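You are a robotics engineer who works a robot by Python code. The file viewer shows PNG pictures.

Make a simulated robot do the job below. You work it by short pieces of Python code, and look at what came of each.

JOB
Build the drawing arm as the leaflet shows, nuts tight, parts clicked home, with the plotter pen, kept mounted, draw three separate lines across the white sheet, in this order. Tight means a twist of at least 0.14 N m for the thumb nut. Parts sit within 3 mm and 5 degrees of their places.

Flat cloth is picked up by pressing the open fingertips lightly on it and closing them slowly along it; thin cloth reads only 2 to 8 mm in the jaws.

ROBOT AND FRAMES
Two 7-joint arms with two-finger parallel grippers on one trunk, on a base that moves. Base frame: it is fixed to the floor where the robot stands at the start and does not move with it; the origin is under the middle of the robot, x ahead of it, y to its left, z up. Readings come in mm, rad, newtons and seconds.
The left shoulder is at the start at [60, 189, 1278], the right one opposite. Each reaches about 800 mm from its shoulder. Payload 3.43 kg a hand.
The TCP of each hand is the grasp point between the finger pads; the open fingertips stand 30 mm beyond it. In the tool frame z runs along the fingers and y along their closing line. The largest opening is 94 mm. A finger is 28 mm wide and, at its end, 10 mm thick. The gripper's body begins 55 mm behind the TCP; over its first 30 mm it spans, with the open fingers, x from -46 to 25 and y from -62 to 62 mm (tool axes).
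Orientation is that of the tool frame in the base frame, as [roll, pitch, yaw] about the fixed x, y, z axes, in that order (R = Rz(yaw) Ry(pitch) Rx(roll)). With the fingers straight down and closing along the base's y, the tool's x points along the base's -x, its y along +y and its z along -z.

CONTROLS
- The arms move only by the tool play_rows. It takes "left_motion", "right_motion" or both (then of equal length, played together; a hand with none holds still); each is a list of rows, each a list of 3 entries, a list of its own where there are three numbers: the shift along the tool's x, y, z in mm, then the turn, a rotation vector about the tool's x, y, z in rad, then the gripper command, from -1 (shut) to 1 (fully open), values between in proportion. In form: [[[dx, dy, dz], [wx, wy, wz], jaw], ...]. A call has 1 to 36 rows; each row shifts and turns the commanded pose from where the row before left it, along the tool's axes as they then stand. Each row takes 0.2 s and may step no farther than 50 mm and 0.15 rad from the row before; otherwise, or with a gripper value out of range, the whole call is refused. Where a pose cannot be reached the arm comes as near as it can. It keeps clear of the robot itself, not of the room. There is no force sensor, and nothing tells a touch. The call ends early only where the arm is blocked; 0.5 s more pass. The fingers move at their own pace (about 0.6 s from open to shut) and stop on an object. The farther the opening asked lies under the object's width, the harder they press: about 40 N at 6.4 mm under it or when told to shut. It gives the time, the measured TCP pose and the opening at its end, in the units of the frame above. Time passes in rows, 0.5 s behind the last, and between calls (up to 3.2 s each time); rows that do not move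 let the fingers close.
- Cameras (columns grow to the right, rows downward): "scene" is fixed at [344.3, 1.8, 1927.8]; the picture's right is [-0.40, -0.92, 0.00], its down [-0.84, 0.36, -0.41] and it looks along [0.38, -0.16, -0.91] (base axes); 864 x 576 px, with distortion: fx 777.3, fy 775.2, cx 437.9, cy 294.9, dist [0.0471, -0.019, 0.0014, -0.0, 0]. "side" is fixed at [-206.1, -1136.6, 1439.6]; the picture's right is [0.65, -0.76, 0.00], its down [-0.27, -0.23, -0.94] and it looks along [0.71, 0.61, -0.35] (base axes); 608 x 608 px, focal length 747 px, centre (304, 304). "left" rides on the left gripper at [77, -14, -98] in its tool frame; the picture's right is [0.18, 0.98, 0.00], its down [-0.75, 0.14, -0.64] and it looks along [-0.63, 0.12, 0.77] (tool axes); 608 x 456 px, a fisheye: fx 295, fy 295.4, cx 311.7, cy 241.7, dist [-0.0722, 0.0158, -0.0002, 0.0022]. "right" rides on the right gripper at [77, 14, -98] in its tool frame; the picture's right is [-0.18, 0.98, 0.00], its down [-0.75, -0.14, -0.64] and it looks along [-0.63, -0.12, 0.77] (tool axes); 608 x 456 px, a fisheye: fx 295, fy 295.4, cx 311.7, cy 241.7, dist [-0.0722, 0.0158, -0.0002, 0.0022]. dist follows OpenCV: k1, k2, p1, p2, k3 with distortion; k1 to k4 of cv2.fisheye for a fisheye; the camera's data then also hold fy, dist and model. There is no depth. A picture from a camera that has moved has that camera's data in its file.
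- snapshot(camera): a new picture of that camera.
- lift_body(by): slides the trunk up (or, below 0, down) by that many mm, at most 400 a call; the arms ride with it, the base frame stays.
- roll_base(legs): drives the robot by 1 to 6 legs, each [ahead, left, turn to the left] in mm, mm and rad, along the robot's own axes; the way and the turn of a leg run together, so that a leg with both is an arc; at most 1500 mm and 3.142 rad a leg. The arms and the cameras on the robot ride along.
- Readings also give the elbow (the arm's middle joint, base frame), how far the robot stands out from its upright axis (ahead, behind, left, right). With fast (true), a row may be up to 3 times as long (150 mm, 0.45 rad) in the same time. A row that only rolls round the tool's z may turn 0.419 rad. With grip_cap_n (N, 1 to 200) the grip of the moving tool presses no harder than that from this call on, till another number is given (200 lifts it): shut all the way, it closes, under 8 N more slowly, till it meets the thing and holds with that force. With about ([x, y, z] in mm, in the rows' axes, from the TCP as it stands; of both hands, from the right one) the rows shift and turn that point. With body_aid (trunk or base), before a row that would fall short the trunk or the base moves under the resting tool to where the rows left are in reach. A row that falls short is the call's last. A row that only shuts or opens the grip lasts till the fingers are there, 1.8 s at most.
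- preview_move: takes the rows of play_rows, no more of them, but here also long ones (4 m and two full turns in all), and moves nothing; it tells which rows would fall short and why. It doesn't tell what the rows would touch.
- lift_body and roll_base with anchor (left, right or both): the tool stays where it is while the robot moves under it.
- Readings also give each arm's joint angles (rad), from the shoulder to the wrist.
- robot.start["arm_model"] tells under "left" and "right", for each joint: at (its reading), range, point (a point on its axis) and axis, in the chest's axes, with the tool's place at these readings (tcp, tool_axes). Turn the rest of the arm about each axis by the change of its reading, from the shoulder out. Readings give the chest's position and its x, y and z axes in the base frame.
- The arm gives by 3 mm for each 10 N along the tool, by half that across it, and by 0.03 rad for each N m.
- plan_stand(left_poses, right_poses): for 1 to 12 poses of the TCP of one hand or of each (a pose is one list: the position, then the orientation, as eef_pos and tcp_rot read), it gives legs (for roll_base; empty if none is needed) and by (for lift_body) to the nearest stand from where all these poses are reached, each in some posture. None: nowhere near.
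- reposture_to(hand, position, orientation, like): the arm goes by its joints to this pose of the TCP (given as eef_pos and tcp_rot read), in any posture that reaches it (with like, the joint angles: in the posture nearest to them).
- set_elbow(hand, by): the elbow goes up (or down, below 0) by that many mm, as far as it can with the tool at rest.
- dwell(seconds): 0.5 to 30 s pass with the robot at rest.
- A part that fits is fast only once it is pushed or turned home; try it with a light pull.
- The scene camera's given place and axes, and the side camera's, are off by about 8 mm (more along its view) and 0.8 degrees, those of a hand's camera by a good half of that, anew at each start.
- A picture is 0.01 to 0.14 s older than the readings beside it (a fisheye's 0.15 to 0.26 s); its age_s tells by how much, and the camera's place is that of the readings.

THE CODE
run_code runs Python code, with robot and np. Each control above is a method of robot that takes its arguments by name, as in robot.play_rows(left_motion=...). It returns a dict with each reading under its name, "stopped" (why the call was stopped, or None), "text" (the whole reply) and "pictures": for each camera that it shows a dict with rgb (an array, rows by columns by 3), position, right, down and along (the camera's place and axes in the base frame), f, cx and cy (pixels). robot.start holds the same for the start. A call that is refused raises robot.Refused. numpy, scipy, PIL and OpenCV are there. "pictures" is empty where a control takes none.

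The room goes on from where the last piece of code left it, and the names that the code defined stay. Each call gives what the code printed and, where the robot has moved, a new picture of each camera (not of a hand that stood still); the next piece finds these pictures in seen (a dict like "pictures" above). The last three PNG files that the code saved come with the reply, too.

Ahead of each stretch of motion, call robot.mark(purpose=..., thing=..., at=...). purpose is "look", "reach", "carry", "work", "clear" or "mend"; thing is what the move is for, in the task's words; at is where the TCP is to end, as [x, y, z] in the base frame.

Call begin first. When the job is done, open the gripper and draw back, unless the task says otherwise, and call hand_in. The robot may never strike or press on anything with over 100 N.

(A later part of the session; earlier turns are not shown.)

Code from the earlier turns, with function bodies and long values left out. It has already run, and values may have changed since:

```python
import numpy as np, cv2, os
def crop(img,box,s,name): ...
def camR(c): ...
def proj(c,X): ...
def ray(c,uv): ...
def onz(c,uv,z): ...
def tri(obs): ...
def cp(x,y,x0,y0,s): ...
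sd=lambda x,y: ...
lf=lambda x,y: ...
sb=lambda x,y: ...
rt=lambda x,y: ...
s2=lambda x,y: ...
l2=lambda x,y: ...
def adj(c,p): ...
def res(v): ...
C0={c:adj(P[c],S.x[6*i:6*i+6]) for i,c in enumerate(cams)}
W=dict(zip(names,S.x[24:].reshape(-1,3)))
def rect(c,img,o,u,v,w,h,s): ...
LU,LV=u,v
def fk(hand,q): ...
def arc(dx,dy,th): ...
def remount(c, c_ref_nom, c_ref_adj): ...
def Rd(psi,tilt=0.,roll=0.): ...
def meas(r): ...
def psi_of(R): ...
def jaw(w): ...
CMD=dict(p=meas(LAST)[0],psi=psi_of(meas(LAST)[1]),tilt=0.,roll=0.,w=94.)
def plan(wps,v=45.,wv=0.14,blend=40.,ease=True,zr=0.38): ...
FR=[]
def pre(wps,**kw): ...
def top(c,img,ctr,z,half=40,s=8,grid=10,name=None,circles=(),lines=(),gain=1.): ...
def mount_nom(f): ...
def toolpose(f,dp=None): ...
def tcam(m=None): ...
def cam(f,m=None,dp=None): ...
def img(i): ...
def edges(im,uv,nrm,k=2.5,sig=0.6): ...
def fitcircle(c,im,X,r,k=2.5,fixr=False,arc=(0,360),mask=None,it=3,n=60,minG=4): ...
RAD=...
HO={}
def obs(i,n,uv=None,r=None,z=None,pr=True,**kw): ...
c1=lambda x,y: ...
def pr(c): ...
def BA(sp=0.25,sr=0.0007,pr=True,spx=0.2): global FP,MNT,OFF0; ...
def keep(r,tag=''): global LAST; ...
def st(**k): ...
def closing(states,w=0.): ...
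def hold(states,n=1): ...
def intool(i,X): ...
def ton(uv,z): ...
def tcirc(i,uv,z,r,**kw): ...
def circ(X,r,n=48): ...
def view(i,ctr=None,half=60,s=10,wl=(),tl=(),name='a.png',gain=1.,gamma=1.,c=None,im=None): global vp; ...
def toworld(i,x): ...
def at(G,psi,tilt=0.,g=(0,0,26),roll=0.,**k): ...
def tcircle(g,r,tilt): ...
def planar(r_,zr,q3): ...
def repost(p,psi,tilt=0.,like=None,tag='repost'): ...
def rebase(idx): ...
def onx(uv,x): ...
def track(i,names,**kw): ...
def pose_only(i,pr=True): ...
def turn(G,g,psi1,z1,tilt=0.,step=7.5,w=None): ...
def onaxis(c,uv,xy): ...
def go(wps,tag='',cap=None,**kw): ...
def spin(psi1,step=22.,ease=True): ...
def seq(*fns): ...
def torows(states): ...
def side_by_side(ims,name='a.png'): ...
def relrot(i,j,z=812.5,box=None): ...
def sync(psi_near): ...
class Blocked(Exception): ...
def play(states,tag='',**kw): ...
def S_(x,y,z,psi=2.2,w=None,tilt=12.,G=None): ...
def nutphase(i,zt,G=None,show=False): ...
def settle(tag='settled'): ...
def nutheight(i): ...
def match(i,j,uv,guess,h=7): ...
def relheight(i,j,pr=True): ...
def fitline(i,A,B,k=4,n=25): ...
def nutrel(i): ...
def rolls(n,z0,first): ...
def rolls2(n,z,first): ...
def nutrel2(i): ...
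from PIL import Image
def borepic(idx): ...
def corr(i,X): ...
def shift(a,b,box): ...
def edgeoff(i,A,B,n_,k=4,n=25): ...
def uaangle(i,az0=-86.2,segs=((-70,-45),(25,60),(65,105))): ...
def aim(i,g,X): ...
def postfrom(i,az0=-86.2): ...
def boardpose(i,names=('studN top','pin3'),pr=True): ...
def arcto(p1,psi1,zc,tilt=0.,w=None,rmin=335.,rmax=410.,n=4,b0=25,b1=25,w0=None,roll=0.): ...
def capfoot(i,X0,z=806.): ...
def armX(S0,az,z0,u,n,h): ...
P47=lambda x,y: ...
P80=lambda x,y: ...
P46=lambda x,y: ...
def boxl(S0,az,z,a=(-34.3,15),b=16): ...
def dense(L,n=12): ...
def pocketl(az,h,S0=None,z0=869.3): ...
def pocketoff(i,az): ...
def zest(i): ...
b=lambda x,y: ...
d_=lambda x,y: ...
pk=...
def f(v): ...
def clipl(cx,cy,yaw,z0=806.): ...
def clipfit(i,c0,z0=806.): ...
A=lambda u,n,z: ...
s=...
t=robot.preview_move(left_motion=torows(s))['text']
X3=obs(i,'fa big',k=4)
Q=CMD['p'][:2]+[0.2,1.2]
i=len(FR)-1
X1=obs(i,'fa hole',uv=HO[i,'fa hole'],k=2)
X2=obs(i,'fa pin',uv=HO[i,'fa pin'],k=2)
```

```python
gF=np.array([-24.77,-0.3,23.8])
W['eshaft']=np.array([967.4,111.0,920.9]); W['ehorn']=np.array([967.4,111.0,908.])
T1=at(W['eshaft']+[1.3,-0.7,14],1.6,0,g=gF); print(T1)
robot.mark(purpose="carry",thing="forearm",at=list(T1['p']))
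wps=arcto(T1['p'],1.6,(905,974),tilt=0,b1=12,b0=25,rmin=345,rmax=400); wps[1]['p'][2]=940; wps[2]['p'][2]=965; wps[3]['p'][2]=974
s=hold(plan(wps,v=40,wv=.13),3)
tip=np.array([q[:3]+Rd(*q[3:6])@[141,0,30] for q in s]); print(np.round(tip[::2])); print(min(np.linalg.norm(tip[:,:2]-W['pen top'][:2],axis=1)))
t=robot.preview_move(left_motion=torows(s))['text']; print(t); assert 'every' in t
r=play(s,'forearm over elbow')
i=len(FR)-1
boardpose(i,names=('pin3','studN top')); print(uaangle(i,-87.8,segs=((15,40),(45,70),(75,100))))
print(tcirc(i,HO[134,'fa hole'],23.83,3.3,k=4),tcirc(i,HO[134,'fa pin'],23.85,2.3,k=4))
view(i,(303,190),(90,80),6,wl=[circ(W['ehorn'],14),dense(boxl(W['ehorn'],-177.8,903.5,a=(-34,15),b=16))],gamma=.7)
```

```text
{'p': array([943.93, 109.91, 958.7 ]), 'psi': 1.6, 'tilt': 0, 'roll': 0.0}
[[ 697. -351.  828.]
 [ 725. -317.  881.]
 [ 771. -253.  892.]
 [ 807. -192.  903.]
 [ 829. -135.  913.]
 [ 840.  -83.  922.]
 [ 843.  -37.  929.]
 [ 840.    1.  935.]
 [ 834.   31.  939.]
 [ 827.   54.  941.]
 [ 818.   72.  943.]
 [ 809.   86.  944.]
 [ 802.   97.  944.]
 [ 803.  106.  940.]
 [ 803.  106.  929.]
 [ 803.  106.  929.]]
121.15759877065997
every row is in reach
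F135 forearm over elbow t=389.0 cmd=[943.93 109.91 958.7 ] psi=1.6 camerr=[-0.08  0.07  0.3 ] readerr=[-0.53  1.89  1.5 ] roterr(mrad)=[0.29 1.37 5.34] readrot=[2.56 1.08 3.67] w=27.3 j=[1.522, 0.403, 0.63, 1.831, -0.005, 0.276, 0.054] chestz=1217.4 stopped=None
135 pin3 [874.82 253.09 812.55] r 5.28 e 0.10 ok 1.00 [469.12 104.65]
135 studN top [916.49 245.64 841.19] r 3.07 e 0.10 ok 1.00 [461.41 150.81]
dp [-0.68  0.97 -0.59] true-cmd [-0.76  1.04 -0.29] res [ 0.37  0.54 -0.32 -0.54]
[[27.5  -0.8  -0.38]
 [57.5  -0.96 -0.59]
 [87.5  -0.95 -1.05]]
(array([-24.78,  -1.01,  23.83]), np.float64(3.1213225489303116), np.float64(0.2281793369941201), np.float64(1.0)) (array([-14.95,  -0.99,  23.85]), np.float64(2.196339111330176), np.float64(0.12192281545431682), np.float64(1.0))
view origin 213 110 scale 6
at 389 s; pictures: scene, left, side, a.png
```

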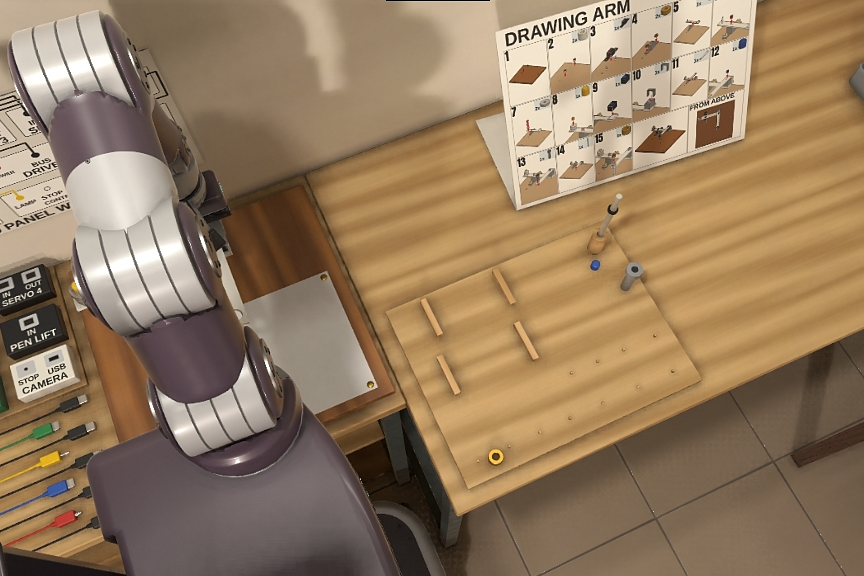

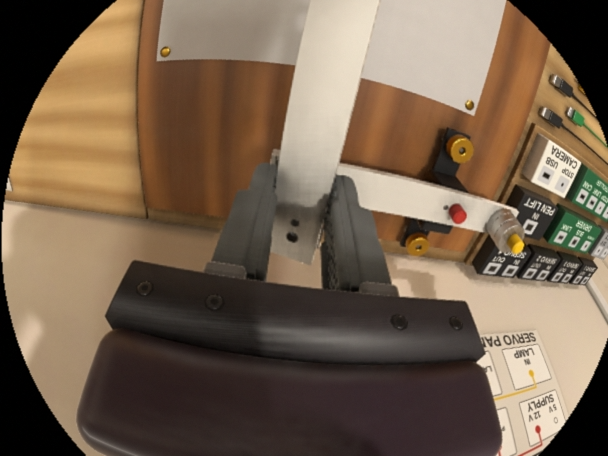

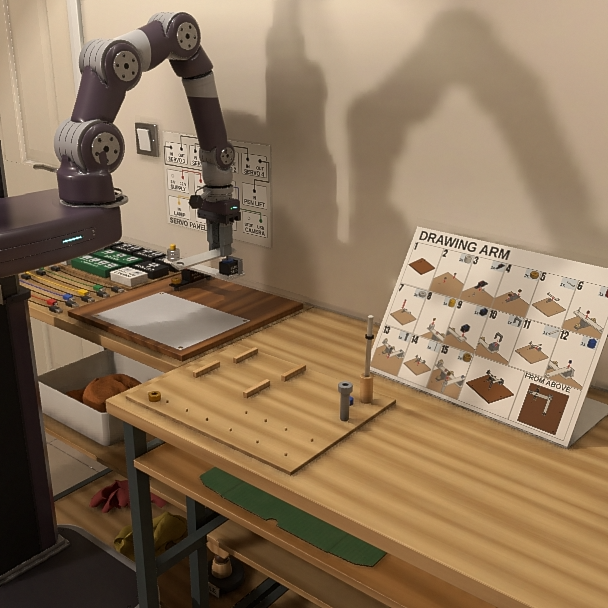

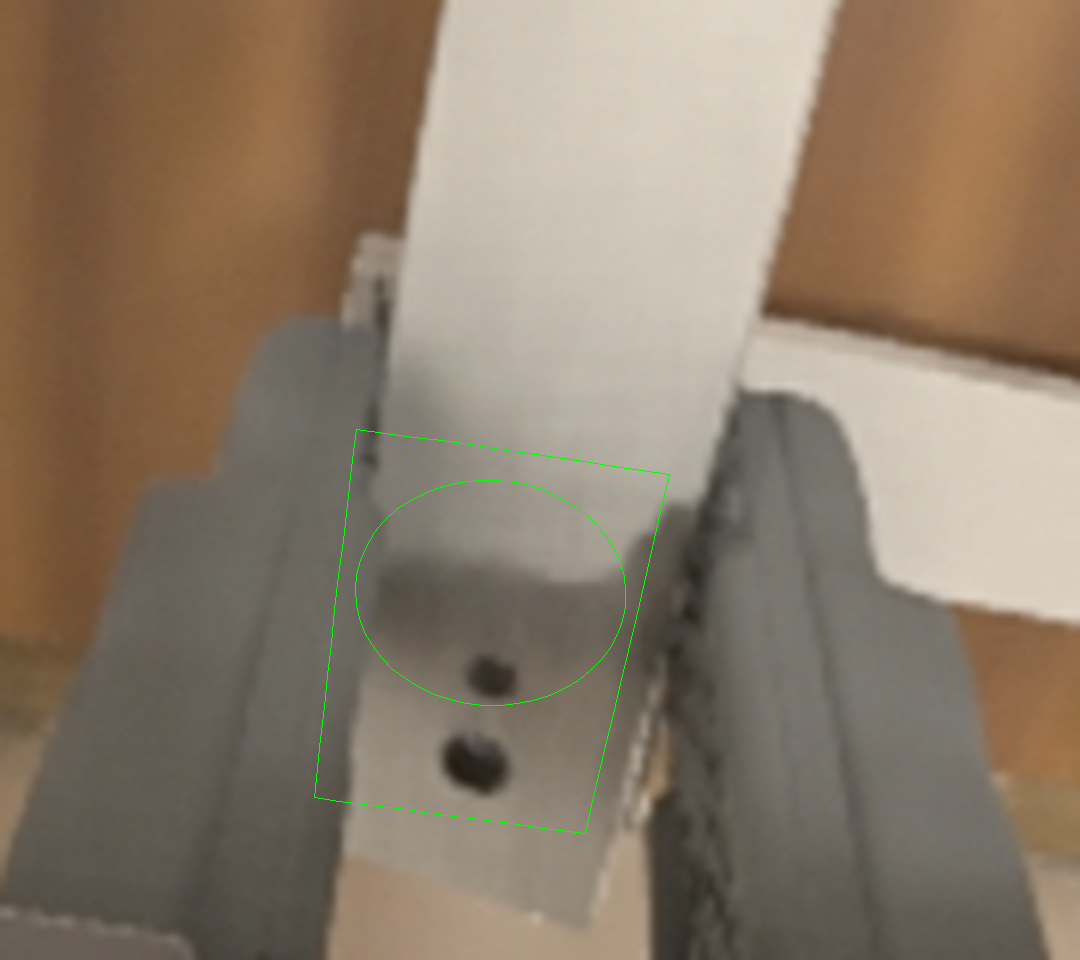

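```python
ims=[view(90,(285,252),(30,30),10,name=None),view(97,(110,207),(30,30),10,name=None),view(108,(90,92),(30,30),10,name=None),view(133,(293,213),(30,30),10,name=None),view(134,(293,240),(30,30),10,name=None),view(135,(293,240),(30,30),10,name=None,gamma=.7)]
M=Image.new('RGB',(1800,1200))
for k,I in enumerate(ims): M.paste(I,((k%3)*600,(k//3)*600))
M.save('a.png')
side_by_side([crop(seen['side']['rgb'],(150,230,260,295),10,None) if False else Image.fromarray(seen['side']['rgb']).crop((150,230,260,295)).resize((1100,650),Image.LANCZOS)],'b.png')
```

```text
view origin 255 222 scale 10
view origin 80 177 scale 10
view origin 60 62 scale 10
view origin 263 183 scale 10
view origin 263 210 scale 10
view origin 263 210 scale 10
at 389 s; pictures: a.png, b.png
```

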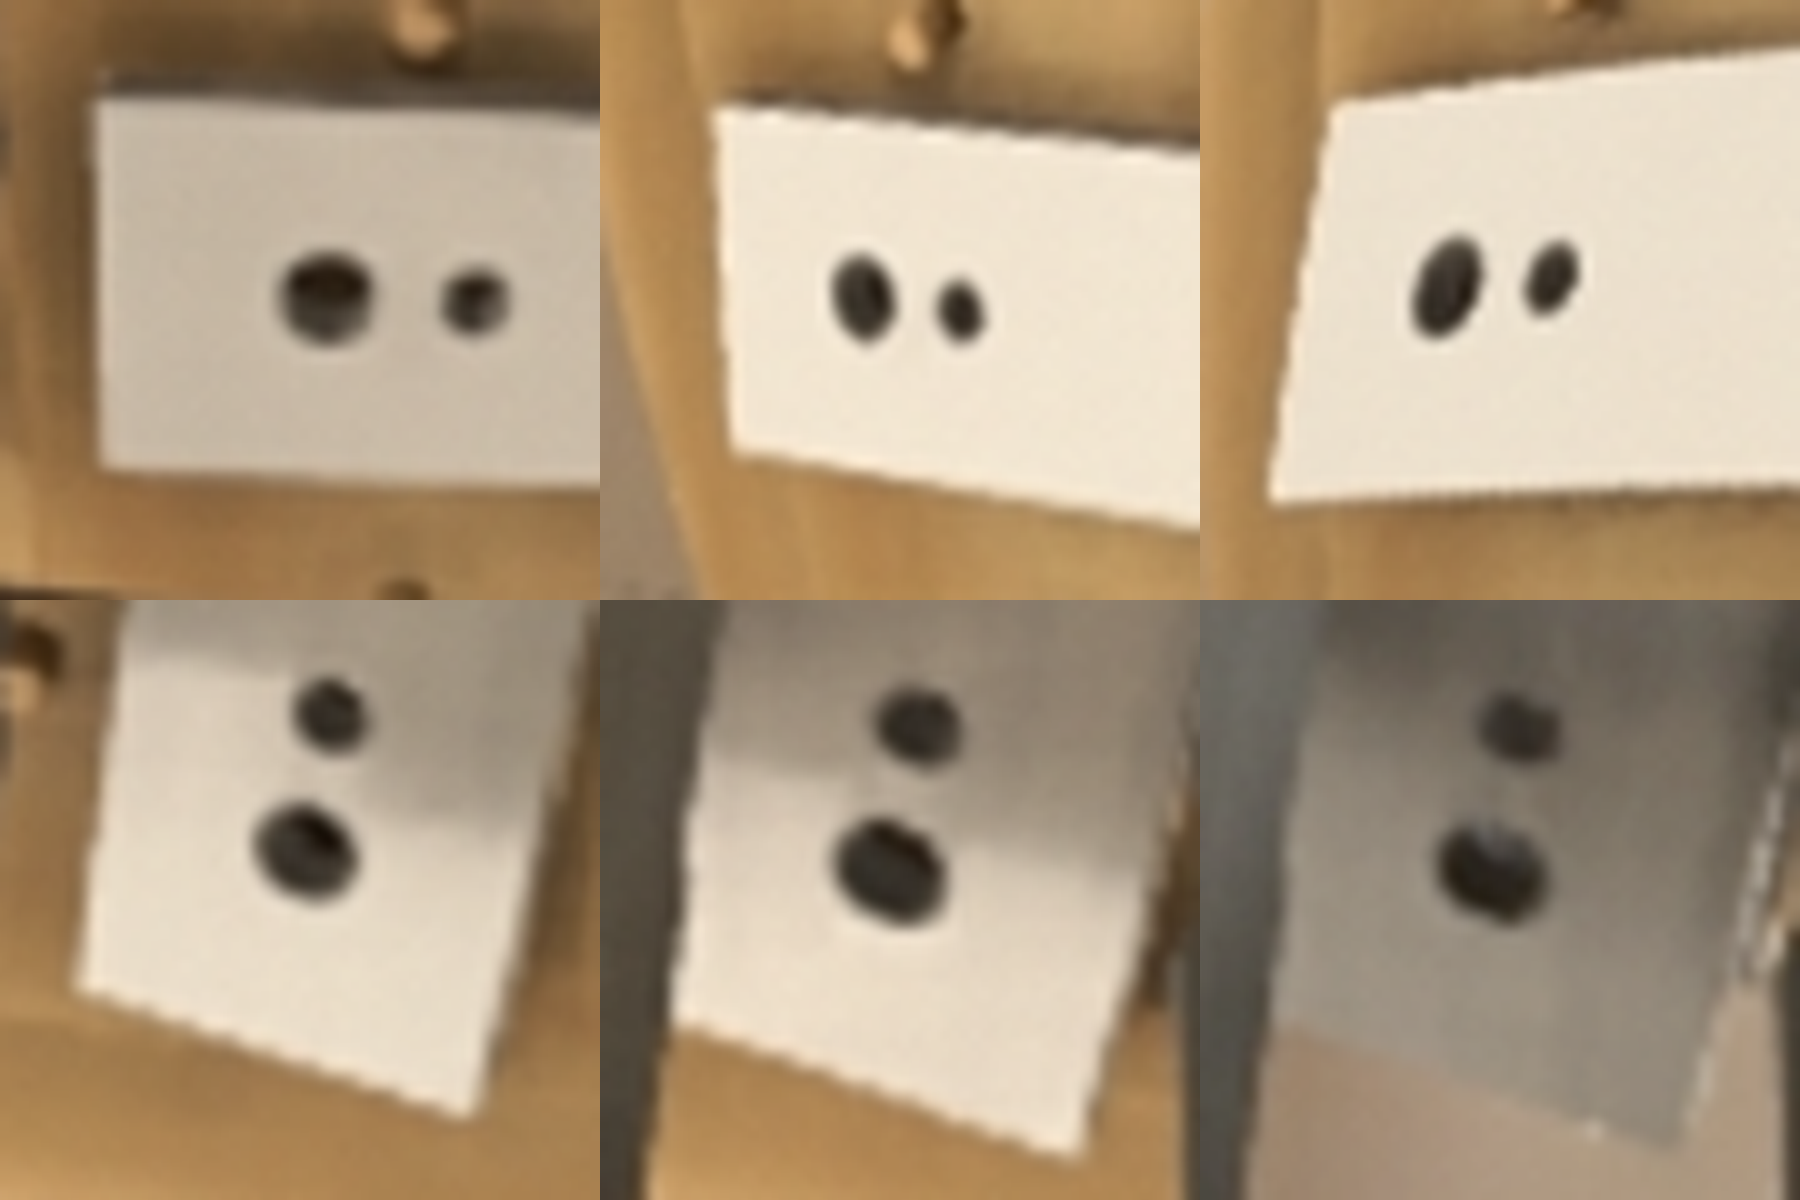

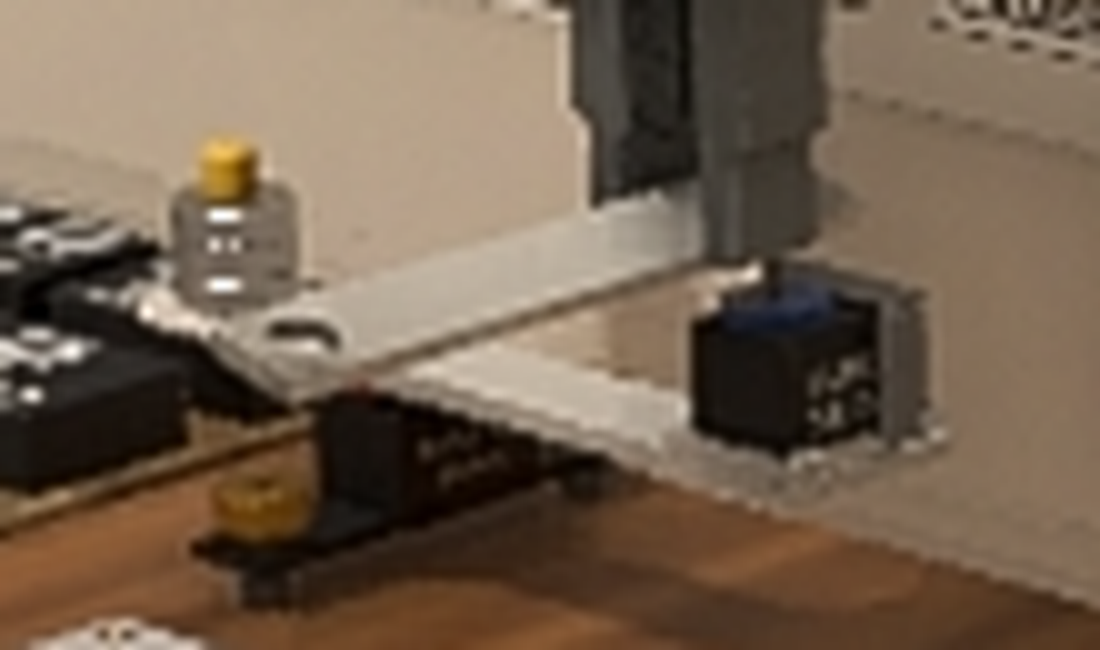

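```python
import inspect
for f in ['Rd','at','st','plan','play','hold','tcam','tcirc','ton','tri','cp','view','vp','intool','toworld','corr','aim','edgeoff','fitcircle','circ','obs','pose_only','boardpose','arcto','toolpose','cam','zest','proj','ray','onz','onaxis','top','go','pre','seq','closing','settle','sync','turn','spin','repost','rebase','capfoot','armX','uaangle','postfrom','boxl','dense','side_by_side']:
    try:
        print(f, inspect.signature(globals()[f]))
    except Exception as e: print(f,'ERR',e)
print(CMD)
print(len(FR), FR[-1].keys() if isinstance(FR[-1],dict) else type(FR[-1]))
print({k:(np.round(v,1).tolist() if hasattr(v,'__len__') else v) for k,v in W.items()})
```

```text
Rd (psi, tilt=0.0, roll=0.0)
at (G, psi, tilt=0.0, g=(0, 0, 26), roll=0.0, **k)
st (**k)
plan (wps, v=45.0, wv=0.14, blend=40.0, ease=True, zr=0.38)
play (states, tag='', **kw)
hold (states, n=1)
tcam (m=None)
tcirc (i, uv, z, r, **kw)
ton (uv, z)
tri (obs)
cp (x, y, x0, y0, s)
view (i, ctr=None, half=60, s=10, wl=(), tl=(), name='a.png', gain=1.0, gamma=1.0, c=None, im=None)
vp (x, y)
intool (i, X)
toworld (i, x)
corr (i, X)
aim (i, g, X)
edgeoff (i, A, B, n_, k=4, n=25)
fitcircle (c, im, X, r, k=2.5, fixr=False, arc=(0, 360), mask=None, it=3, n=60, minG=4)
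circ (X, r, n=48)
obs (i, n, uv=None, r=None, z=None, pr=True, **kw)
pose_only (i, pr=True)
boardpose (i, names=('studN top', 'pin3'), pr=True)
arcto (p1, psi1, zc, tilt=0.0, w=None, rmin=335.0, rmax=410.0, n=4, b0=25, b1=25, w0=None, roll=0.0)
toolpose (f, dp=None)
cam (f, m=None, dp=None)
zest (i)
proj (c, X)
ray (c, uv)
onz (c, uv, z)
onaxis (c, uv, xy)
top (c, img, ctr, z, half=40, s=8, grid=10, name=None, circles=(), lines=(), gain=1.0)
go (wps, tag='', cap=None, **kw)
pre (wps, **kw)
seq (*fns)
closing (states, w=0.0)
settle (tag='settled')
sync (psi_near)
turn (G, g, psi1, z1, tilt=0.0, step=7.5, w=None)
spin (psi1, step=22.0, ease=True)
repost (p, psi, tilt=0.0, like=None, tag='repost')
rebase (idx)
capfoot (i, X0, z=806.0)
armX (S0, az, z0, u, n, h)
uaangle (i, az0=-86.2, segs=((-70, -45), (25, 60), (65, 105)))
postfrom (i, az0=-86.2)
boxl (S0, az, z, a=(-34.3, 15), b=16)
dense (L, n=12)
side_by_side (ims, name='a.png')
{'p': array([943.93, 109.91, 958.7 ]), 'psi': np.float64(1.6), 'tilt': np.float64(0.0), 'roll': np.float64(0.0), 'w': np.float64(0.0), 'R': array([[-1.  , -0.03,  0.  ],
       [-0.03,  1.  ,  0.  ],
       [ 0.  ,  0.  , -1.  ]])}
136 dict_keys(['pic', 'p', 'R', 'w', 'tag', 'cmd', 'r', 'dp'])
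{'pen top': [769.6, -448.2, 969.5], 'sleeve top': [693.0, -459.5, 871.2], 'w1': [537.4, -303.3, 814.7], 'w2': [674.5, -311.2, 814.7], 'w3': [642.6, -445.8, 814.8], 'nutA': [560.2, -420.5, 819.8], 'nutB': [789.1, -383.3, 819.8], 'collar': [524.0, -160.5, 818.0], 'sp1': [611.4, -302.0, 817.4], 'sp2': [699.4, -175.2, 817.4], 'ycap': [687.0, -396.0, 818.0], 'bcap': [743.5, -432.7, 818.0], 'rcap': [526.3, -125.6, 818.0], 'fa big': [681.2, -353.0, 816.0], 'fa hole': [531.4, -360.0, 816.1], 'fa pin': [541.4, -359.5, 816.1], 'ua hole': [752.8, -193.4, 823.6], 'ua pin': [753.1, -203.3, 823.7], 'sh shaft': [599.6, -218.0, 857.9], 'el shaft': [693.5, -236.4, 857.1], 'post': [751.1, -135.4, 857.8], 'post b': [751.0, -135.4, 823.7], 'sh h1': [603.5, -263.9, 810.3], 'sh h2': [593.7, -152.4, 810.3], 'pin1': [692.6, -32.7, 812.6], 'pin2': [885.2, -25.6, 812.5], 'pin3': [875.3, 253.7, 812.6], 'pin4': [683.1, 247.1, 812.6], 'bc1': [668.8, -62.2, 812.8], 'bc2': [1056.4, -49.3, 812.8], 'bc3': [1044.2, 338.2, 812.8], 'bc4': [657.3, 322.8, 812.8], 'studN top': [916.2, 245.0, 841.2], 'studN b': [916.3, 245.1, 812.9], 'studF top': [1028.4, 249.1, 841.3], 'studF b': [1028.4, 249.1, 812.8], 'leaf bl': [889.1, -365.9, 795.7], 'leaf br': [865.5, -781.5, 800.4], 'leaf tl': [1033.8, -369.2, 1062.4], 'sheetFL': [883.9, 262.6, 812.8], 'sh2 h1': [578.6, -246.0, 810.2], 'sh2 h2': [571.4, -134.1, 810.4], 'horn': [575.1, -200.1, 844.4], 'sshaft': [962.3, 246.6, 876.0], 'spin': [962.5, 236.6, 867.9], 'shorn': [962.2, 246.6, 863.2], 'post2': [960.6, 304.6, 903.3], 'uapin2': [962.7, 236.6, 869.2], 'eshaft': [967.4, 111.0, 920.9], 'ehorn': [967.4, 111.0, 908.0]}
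at 389 s; pictures: none, as the robot has not moved
```

```python
for i in (90,97,108,128,129,130,131,132,133,134,135):
    f=FR[i]; print(i,f['tag'],np.round(f['p'],1),f['w'],f['dp'], np.round(f['R'][:,2],3))
pk={90:((255,222),{'cA':(95,98),'cB':(100,467),'sh':(327,298),'ph':(474,302)}),
97:((80,177),{'cA':(115,105),'cB':(133,450),'sh':(264,299),'ph':(361,311)}),
108:((60,62),{'cA':(133,103),'cB':(70,502),'sh':(248,287),'ph':(352,278)}),
133:((263,183),{'cA':(75,390),'cB':(473,520),'sh':(306,252),'ph':(331,116)})}
for n in ('cA','cB','sh','ph'):
    o=[(cam(FR[i]),cp(*pk[i][1][n],*pk[i][0],10)) for i in (90,97,108)]
    try:
        print(n,tri(o))
    except Exception as e:
        print(n,'ERR',e)
```

```text
Traceback (most recent call last):
  File "code176", line 2, in <module>
    f=FR[i]; print(i,f['tag'],np.round(f['p'],1),f['w'],f['dp'], np.round(f['R'][:,2],3))
                                                        ~^^^^^^
KeyError: 'dp'
at 389 s; pictures: none, as the robot has not moved
```

```python
for i in (90,97,108,124,125,126,127,128,129,130,131,132,133,134,135):
    f=FR[i]; print(i,f['tag'],np.round(f['p'],1),f['w'],f.get('dp'), np.round(f['R'][:,2],3))
pk={90:((255,222),{'cA':(95,98),'cB':(100,467),'sh':(327,298),'ph':(474,302)}),
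97:((80,177),{'cA':(115,105),'cB':(133,450),'sh':(264,299),'ph':(361,311)}),
108:((60,62),{'cA':(133,103),'cB':(70,502),'sh':(248,287),'ph':(352,278)}),
133:((263,183),{'cA':(75,390),'cB':(473,520),'sh':(306,252),'ph':(331,116)})}
for n in ('cA','cB','sh','ph'):
    o=[(cam(FR[i]),cp(*pk[i][1][n],*pk[i][0],10)) for i in (90,97,108)]
    try:
        print(n,tri(o))
    except Exception as e:
        print(n,'ERR',e)
from PIL import Image
Image.fromarray(img(135)).resize((1216,912),Image.BICUBIC).save('a.png')
```

```text
90 over w1 [ 536.9 -302.8  865.5] 43.0 None [ 0. -0. -1.]
97 over w2 [ 673.7 -312.3  863.8] 43.0 None [-0.  0. -1.]
108 over yellow cap [ 686.1 -396.7  864.7] 26.2 None [ 0.  0. -1.]
124 over clip [ 542.4 -482.   886.1] 54.0 None [ 0.02 -0.16 -0.99]
125 grip clip [ 542.2 -479.2  861.2] 40.5 None [ 0.02 -0.16 -0.99]
126 clip over servo [988.2 109.4 969.9] 40.5 [-1.8   0.76 -1.62 -0.    0.   -0.  ] [ 0.16  0.01 -0.99]
127 clip near [986.2 113.7 963.6] 40.5 [-0.14 -0.38 -0.08 -0.   -0.    0.  ] [ 0.16  0.01 -0.99]
128 clip down [988.  112.3 929.5] 40.5 [-0.72 -1.75 -0.52  0.   -0.   -0.  ] [ 0.17  0.01 -0.99]
129 clip pressed [988.3 111.1 924.1] 40.5 [-0.84 -0.4  -0.69 -0.   -0.   -0.  ] [ 0.17  0.01 -0.98]
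130 clip pull [988.3 110.9 929.5] 40.5 [-0.39 -0.01 -1.23 -0.   -0.   -0.  ] [ 0.17  0.01 -0.99]
131 clip pressed 2 [987.8 112.4 925. ] 40.5 [-0.67 -1.35 -0.69 -0.   -0.    0.  ] [ 0.17  0.01 -0.99]
132 clip pull 2 [986.8 113.8 925.5] 40.5 [-0.45 -0.71 -0.47 -0.    0.   -0.  ] [ 0.16  0.   -0.99]
133 over forearm [ 557.8 -361.3  867.5] 39.0 None [-0.  0. -1.]
134 grip forearm [ 556.2 -359.9  839.7] 27.3 None [ 0.  0. -1.]
135 forearm over elbow [943.4 111.8 960.2] 27.3 [-0.68  0.97 -0.59  0.    0.   -0.  ] [-0.  0. -1.]
cA (array([ 514.55, -347.64,  810.47]), [array([-0.6,  0.4]), array([0.1, 0.5]), array([ 0.5, -0.9])])
cB (array([ 515.73, -374.47,  818.51]), [array([-0.5,  0.3]), array([0.1, 0.5]), array([ 0.4, -0.8])])
sh (array([ 531.07, -360.27,  814.58]), [array([-0.6,  0.2]), array([0.1, 0.7]), array([ 0.6, -1. ])])
ph (array([ 541.11, -359.72,  814.54]), [array([-0.6,  0.3]), array([0.1, 0.7]), array([ 0.7, -1. ])])
at 389 s; pictures: a.png
```

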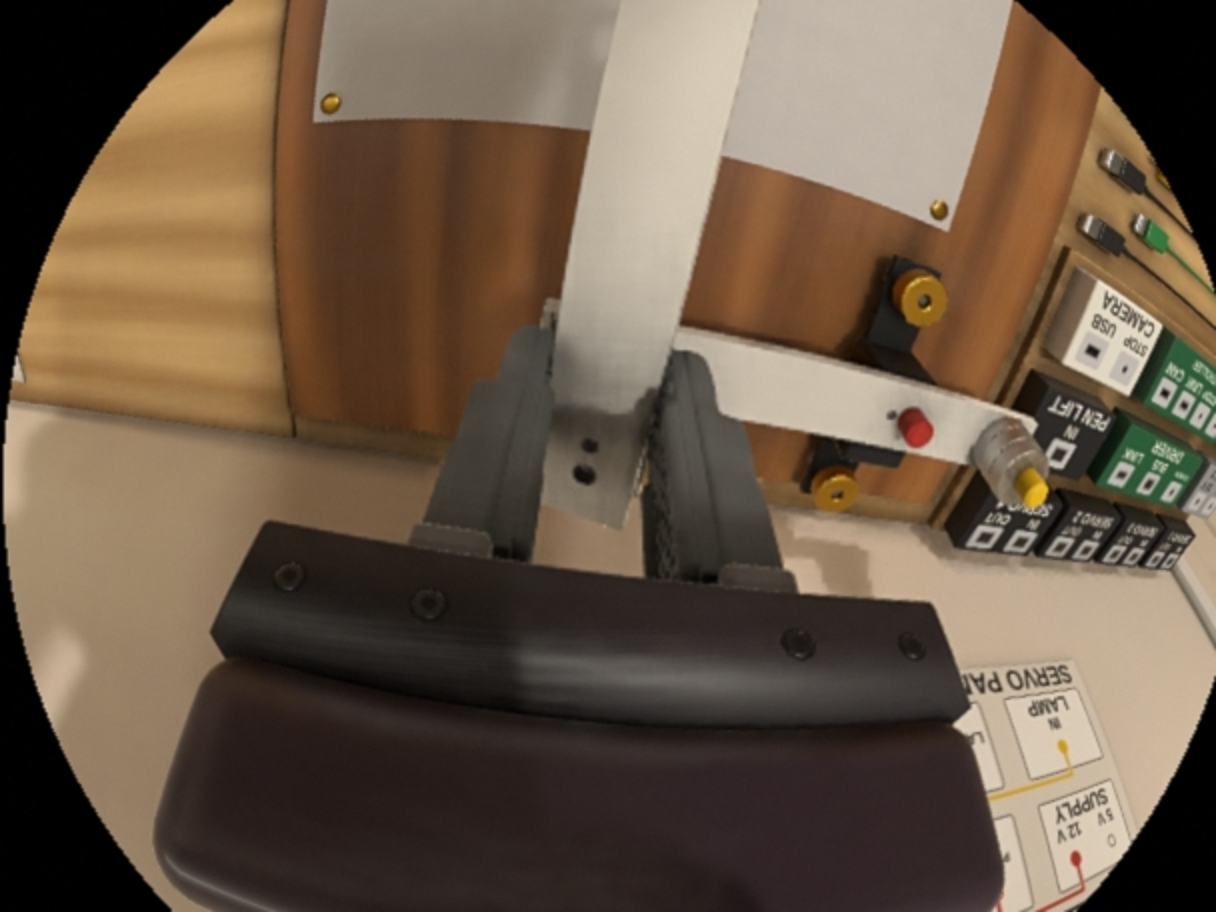

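```python
for i,f in enumerate(FR):
    if 'arm' in f['tag']: print(i,f['tag'],f['w'])
tc=tcam()
print(tc.keys() if isinstance(tc,dict) else type(tc))
a=view(135,ctr=(300,235),half=40,s=15,name='a.png',gamma=0.7)
b=view(134,ctr=(300,235),half=40,s=15,name='b.png',gamma=0.7)
```

```text
70 over upper arm 41.5
71 grip upper arm 31.6
72 upper arm over shaft 31.6
133 over forearm 39.0
134 grip forearm 27.3
135 forearm over elbow 27.3
dict_keys(['f', 'fy', 'cx', 'cy', 'dist', 'model', 'position', 'right', 'down', 'along'])
view origin 260 195 scale 15
view origin 260 195 scale 15
at 389 s; pictures: a.png, b.png
```

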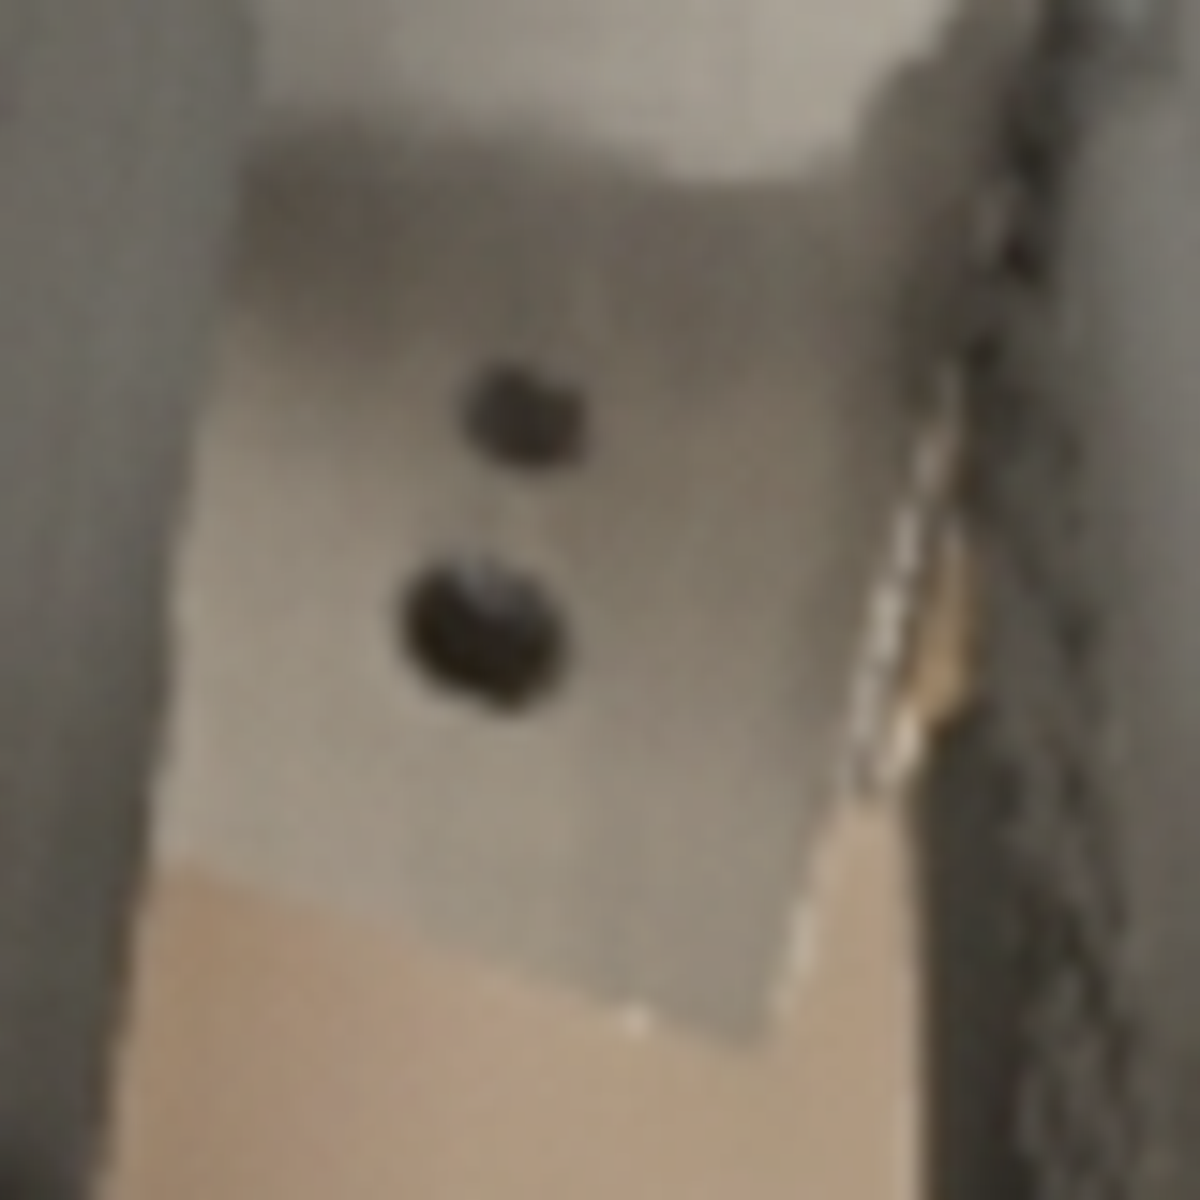

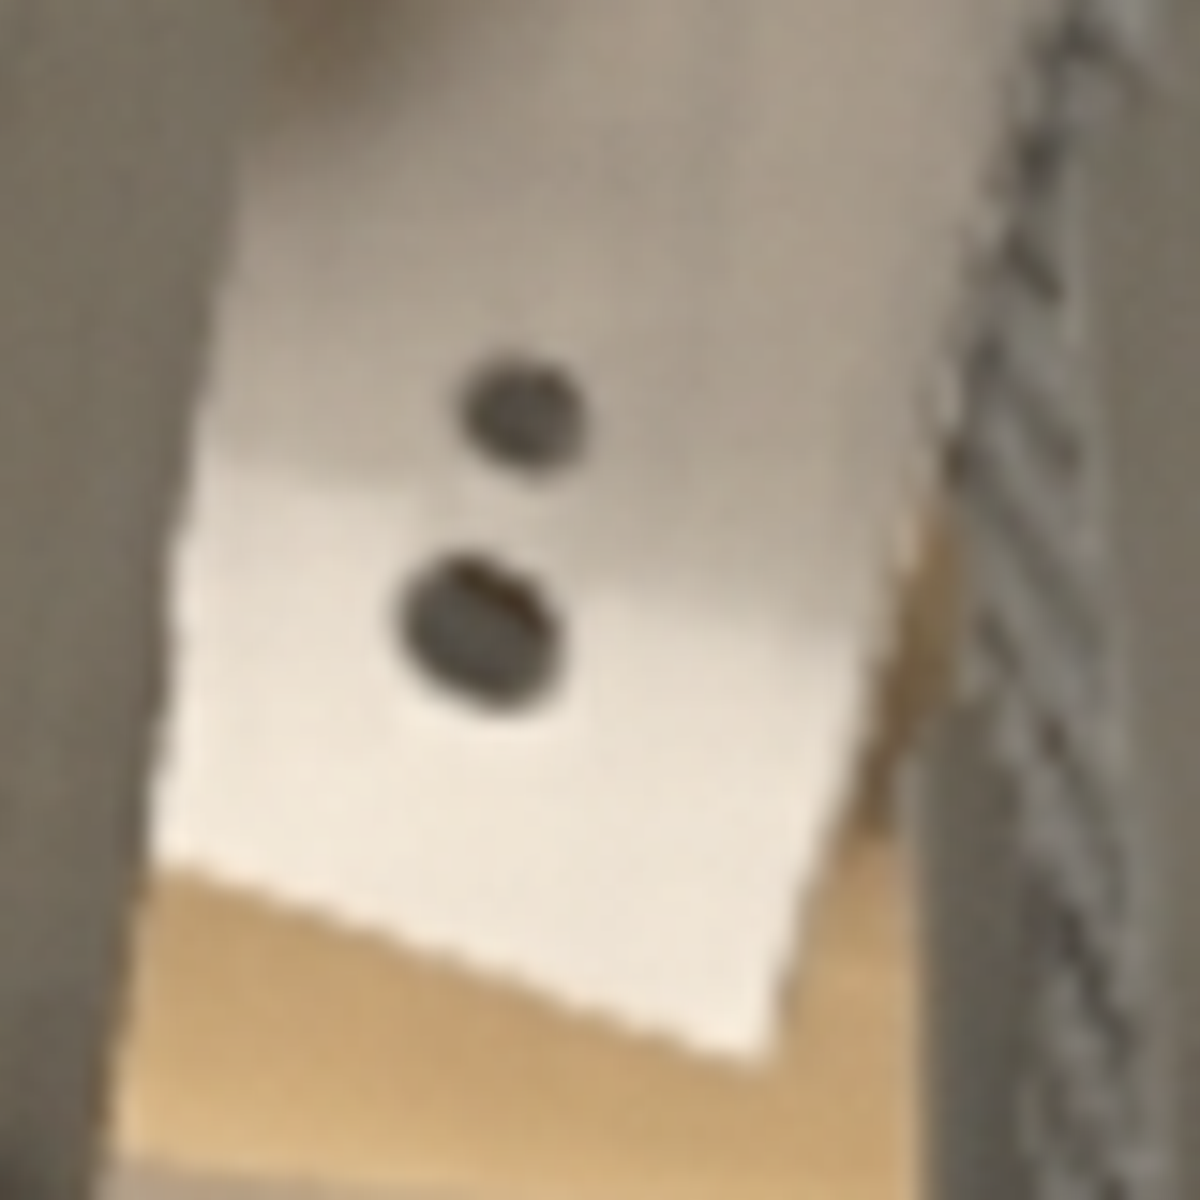

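```python
from scipy.optimize import least_squares
from scipy.spatial.transform import Rotation as Rot
import scipy.ndimage as ndi
def rowedge(i,v,u0,k=5):
    g=img(i).astype(float)
    L=ndi.gaussian_filter(g,(0.8,0.6,0))
    seg=L[v,int(u0)-k:int(u0)+k+1]
    d=np.linalg.norm(np.diff(seg,axis=0),axis=1)
    j=int(np.argmax(d)); lo=max(j-1,0); hi=min(j+2,len(d))
    w=d[lo:hi]; return int(u0)-k+0.5+(np.arange(lo,hi)*w).sum()/w.sum(), d[j]
Ledge=[];Redge=[]
for v in range(70,158,6):
    u0=np.interp(v,[65,160],[295,279]); u,s=rowedge(135,v,u0,4); Ledge.append((u,v))
for v in range(6,160,8):
    u0=np.interp(v,[0,80,160],[380,361,341]); u,s=rowedge(135,v,u0,4); Redge.append((u,v))
print(np.round(Ledge,1).tolist()); print(np.round(Redge,1).tolist())
tc=tcam()
def rayd(uv):
    r=ray(tc,uv)
    return r
print(rayd((300,200)))
```

```text
[[294.4, 70.0], [293.2, 76.0], [291.7, 82.0], [290.6, 88.0], [289.6, 94.0], [288.5, 100.0], [287.4, 106.0], [286.4, 112.0], [285.3, 118.0], [283.8, 124.0], [283.4, 130.0], [282.3, 136.0], [280.7, 142.0], [280.4, 148.0], [279.5, 154.0]]
[[376.8, 6.0], [374.9, 14.0], [372.8, 22.0], [371.2, 30.0], [369.1, 38.0], [366.8, 46.0], [364.8, 54.0], [362.8, 62.0], [360.8, 70.0], [359.5, 78.0], [358.3, 86.0], [356.4, 94.0], [354.3, 102.0], [352.4, 110.0], [349.6, 118.0], [348.3, 126.0], [345.7, 134.0], [343.7, 142.0], [341.6, 150.0], [339.6, 158.0]]
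[-0.53  0.06  0.85]
at 389 s; pictures: none, as the robot has not moved
```

```python
def barfit(cB,lft,sh,ph,Ledge,Redge,wid=28.,pr=True):
    o=np.array(tc['position'],float)
    def model(x):
        R=Rot.from_euler('xyz',x[3:6],degrees=True).as_matrix(); t=x[:3]
        return lambda q: t+R@np.array(q,float)
    def lres(uv,A,B):
        d=ray(tc,uv); n=np.cross(A-o,B-o); n/=np.linalg.norm(n); return 295*d@n
    def res(x):
        M=model(x); e=x[6]; r=[]
        r+=list(proj(tc,M((-e,wid/2,0)))-np.array(cB))
        r+=list(proj(tc,M((0,0,0)))-np.array(sh))
        r+=list(proj(tc,M((10,0,0)))-np.array(ph))
        r.append(lres(lft,M((-e,-14,0)),M((-e,14,0))))
        r+=[0.4*lres(uv,M((0,-wid/2,0)),M((100,-wid/2,0))) for uv in Ledge]
        r+=[0.4*min([lres(uv,M((0,wid/2,h)),M((100,wid/2,h))) for h in (0,)],key=abs) for uv in Redge]
        r.append((e-16)*2)
        return np.array(r)
    s=least_squares(res,[-24.8,-1,24,-10,0,0,16.])
    J=s.jac; C=np.linalg.inv(J.T@J)*0.3**2
    if pr: print(np.round(s.x,2),'sd',np.round(np.sqrt(np.diag(C)),2),'rms',np.sqrt(np.mean(s.fun**2)).round(2), np.round(s.fun[:7],2))
    return s.x,model(s.x)
c_=lambda x,y: cp(x,y,260,195,15)
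xb,Mb=barfit(c_(765,1050),c_(160,855),c_(485,635),c_(525,415),Ledge,Redge)
for q in [(25,-14,0),(25,-14,6),(25,14,0),(25,14,6),(0,0,0),(0,0,6),(150,0,0)]: print(q,np.round(Mb(q),1))
```

```text
Traceback (most recent call last):
  File "code180", line 23, in <module>
    xb,Mb=barfit(c_(765,1050),c_(160,855),c_(485,635),c_(525,415),Ledge,Redge)
          ~~~~~~^^^^^^^^^^^^^^^^^^^^^^^^^^^^^^^^^^^^^^^^^^^^^^^^^^^^^^^^^^^^^^
  File "code180", line 18, in barfit
    s=least_squares(res,[-24.8,-1,24,-10,0,0,16.])
  File "code180", line 17, in res
    return np.array(r)
           ~~~~~~~~^^^
ValueError: setting an array element with a sequence. The requested array has an inhomogeneous shape after 1 dimensions. The detected shape was (40,) + inhomogeneous part.
at 389 s; pictures: none, as the robot has not moved
```

```python
print(np.shape(proj(tc,np.array([0,0,24.]))), np.shape(ray(tc,(300,200))))
def pj(c,X): return np.ravel(proj(c,np.array(X,float)))[:2]
def barfit(cB,lft,sh,ph,Ledge,Redge,wid=28.,pr=True):
    o=np.array(tc['position'],float)
    def model(x):
        R=Rot.from_euler('xyz',x[3:6],degrees=True).as_matrix(); t=x[:3]
        return lambda q: t+R@np.array(q,float)
    def lres(uv,A,B):
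        d=np.ravel(ray(tc,uv)); n=np.cross(A-o,B-o); n/=np.linalg.norm(n); return float(295*d@n)
    def res(x):
        M=model(x); e=x[6]; r=[]
        r+=list(pj(tc,M((-e,wid/2,0)))-np.array(cB))
        r+=list(pj(tc,M((0,0,0)))-np.array(sh))
        r+=list(pj(tc,M((10,0,0)))-np.array(ph))
        r.append(lres(lft,M((-e,-14,0)),M((-e,14,0))))
        r+=[0.4*lres(uv,M((0,-wid/2,0)),M((100,-wid/2,0))) for uv in Ledge]
        r+=[0.4*lres(uv,M((0,wid/2,0)),M((100,wid/2,0))) for uv in Redge]
        r.append((e-16)*2)
        return np.array(r)
    s=least_squares(res,[-24.8,-1,24,-10,0,0,16.])
    J=s.jac; C=np.linalg.inv(J.T@J)*0.3**2
    if pr: print(np.round(s.x,2),'sd',np.round(np.sqrt(np.diag(C)),2),'rms',np.sqrt(np.mean(s.fun**2)).round(2), np.round(s.fun[:7],2))
    return s.x,model(s.x)
xb,Mb=barfit(c_(765,1050),c_(160,855),c_(485,635),c_(525,415),Ledge,Redge)
for q in [(25,-14,0),(25,-14,6),(25,14,0),(25,14,6),(0,0,0),(0,0,6),(150,0,0)]: print(q,np.round(Mb(q),1))
```

```text
(1, 2) (3,)
[-25.79  -0.78  25.22 -14.61  -0.18   0.31  15.94] sd [0.55 0.11 0.64 0.82 0.47 0.1  0.14] rms 0.22 [ 0.2   0.16  0.16 -0.19  0.28  0.09 -0.09]
(25, -14, 0) [ -0.7 -14.2  28.8]
(25, -14, 6) [ -0.8 -12.7  34.6]
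(25, 14, 0) [-0.8 12.9 21.8]
(25, 14, 6) [-0.9 14.4 27.6]
(0, 0, 0) [-25.8  -0.8  25.2]
(0, 0, 6) [-25.8   0.7  31. ]
(150, 0, 0) [124.2   0.   25.7]
at 389 s; pictures: none, as the robot has not moved
```

```python
for i in range(112,133): print(i,FR[i]['tag'],np.round(FR[i]['p'],1))
Image.fromarray(img(126)).resize((1216,912),Image.BICUBIC).save('a.png')
Image.fromarray(img(132)).resize((1216,912),Image.BICUBIC).save('b.png')
im=rect(C0['scene'],seen['scene']['rgb'],W['leaf tl'],LU,LV,420,300,3)
print(type(im))
```

```text
112 yellow cap pressed [962.1 305.7 933.8]
113 yellow cap pull [961.6 304.5 934.7]
114 yellow cap clear [961.1 305.2 948.7]
115 yellow cap near 2 [961.9 305.5 940.6]
116 yellow cap pressed 2 [963.7 304.9 932.2]
117 yellow cap pull 2 [963.6 304.7 932.4]
118 over elbow servo [ 691.6 -224.8  896.8]
119 grip elbow servo [ 692.3 -226.4  859. ]
120 servo over pocket [975.8 112.4 948.1]
121 servo in walls [975.8 112.1 924.2]
122 servo pressed [974.6 113.  921.7]
123 servo pull [976.4 113.  923.1]
124 over clip [ 542.4 -482.   886.1]
125 grip clip [ 542.2 -479.2  861.2]
126 clip over servo [988.2 109.4 969.9]
127 clip near [986.2 113.7 963.6]
128 clip down [988.  112.3 929.5]
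129 clip pressed [988.3 111.1 924.1]
130 clip pull [988.3 110.9 929.5]
131 clip pressed 2 [987.8 112.4 925. ]
132 clip pull 2 [986.8 113.8 925.5]
<class 'numpy.ndarray'>
at 389 s; pictures: a.png, b.png
```

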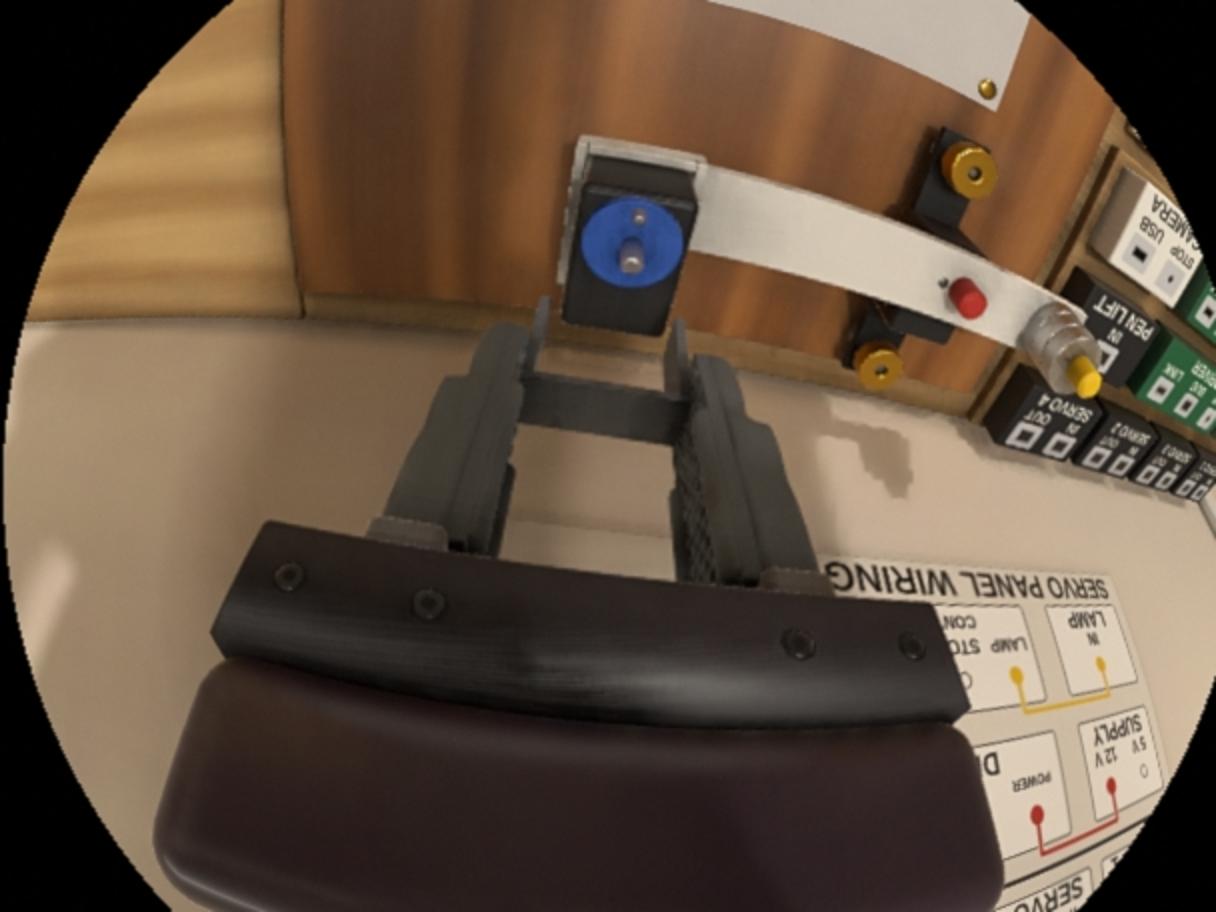

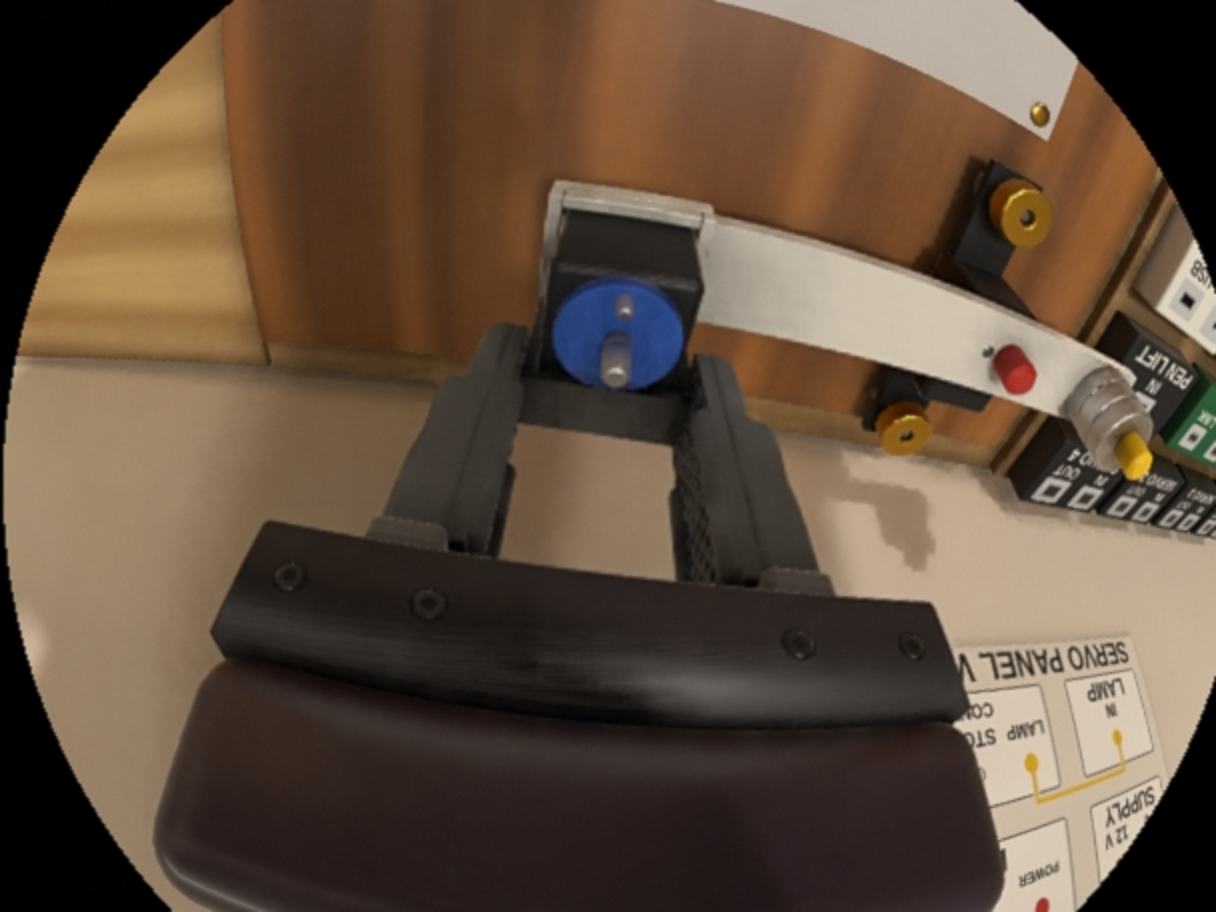

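```python
Rb=Rot.from_euler('xyz',xb[3:6],degrees=True).as_matrix()
for ro in (14.6,-14.6):
    R=Rd(1.9,0,ro); print(ro,np.round(R@Rb,3).tolist())
gF=np.array([-25.7,0.7,31.0])
print('now hole bottom',toworld(135,gF), 'cmd', CMD['p']+CMD['R']@gF)
print(FR[135]['r'].keys() if isinstance(FR[135]['r'],dict) else FR[135]['r'])
print(FR[135]['r']['text'][:1500])
```

```text
14.6 [[-1.0, -0.029, 0.004], [-0.029, 1.0, 0.0], [-0.004, 0.0, -1.0]]
-14.6 [[-1.0, -0.025, -0.012], [-0.027, 0.872, 0.488], [-0.002, 0.488, -0.873]]
now hole bottom [968.79 112.51 927.37] cmd [969.6  111.33 927.7 ]
dict_keys(['stopped', 'text', 't', 'left_eef_pos', 'left_tcp_rot', 'left_width', 'left_joint angles', 'left_elbow', 'right_eef_pos', 'right_tcp_rot', 'right_width', 'right_joint angles', 'right_elbow', "left joints allow a turn about the tool's z of", 'trunk travel left (down, up)', 'robot x, y, heading', 'stands out', 'chest position', 'chest axes'])
t: 389.0
left_eef_pos: [943.4, 111.8, 960.2]
left_tcp_rot: [3.139, -0.001, -3.11]
left_width: 27.3
left_joint angles: [1.522, 0.403, 0.63, 1.831, -0.005, 0.276, 0.054]
left_elbow: [838.2, 114.5, 1414.4]
right_eef_pos: [165.1, -145.5, 1073.4]
right_tcp_rot: [-3.14, -0.001, 1.601]
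right_width: 94.0
right_joint angles: [0.33, -0.103, 0.651, 2.061, 0.002, 0.536, -0.332]
right_elbow: [211.7, 16.5, 1492.4]
left joints allow a turn about the tool's z of: [2.967, -2.967]
trunk travel left (down, up): [-788.0, 202.0]
robot x, y, heading: [427.1, 171.0, -1.543]
stands out: [361.0, 263.0, 559.0, 335.0]
chest position: [429.0, 171.9, 1217.4]
chest axes: [[0.0303, -0.9995, -0.0002], [0.9995, 0.0303, -0.0009], [0.0009, -0.0001, 1.0]]
at 389 s; pictures: none, as the robot has not moved
```

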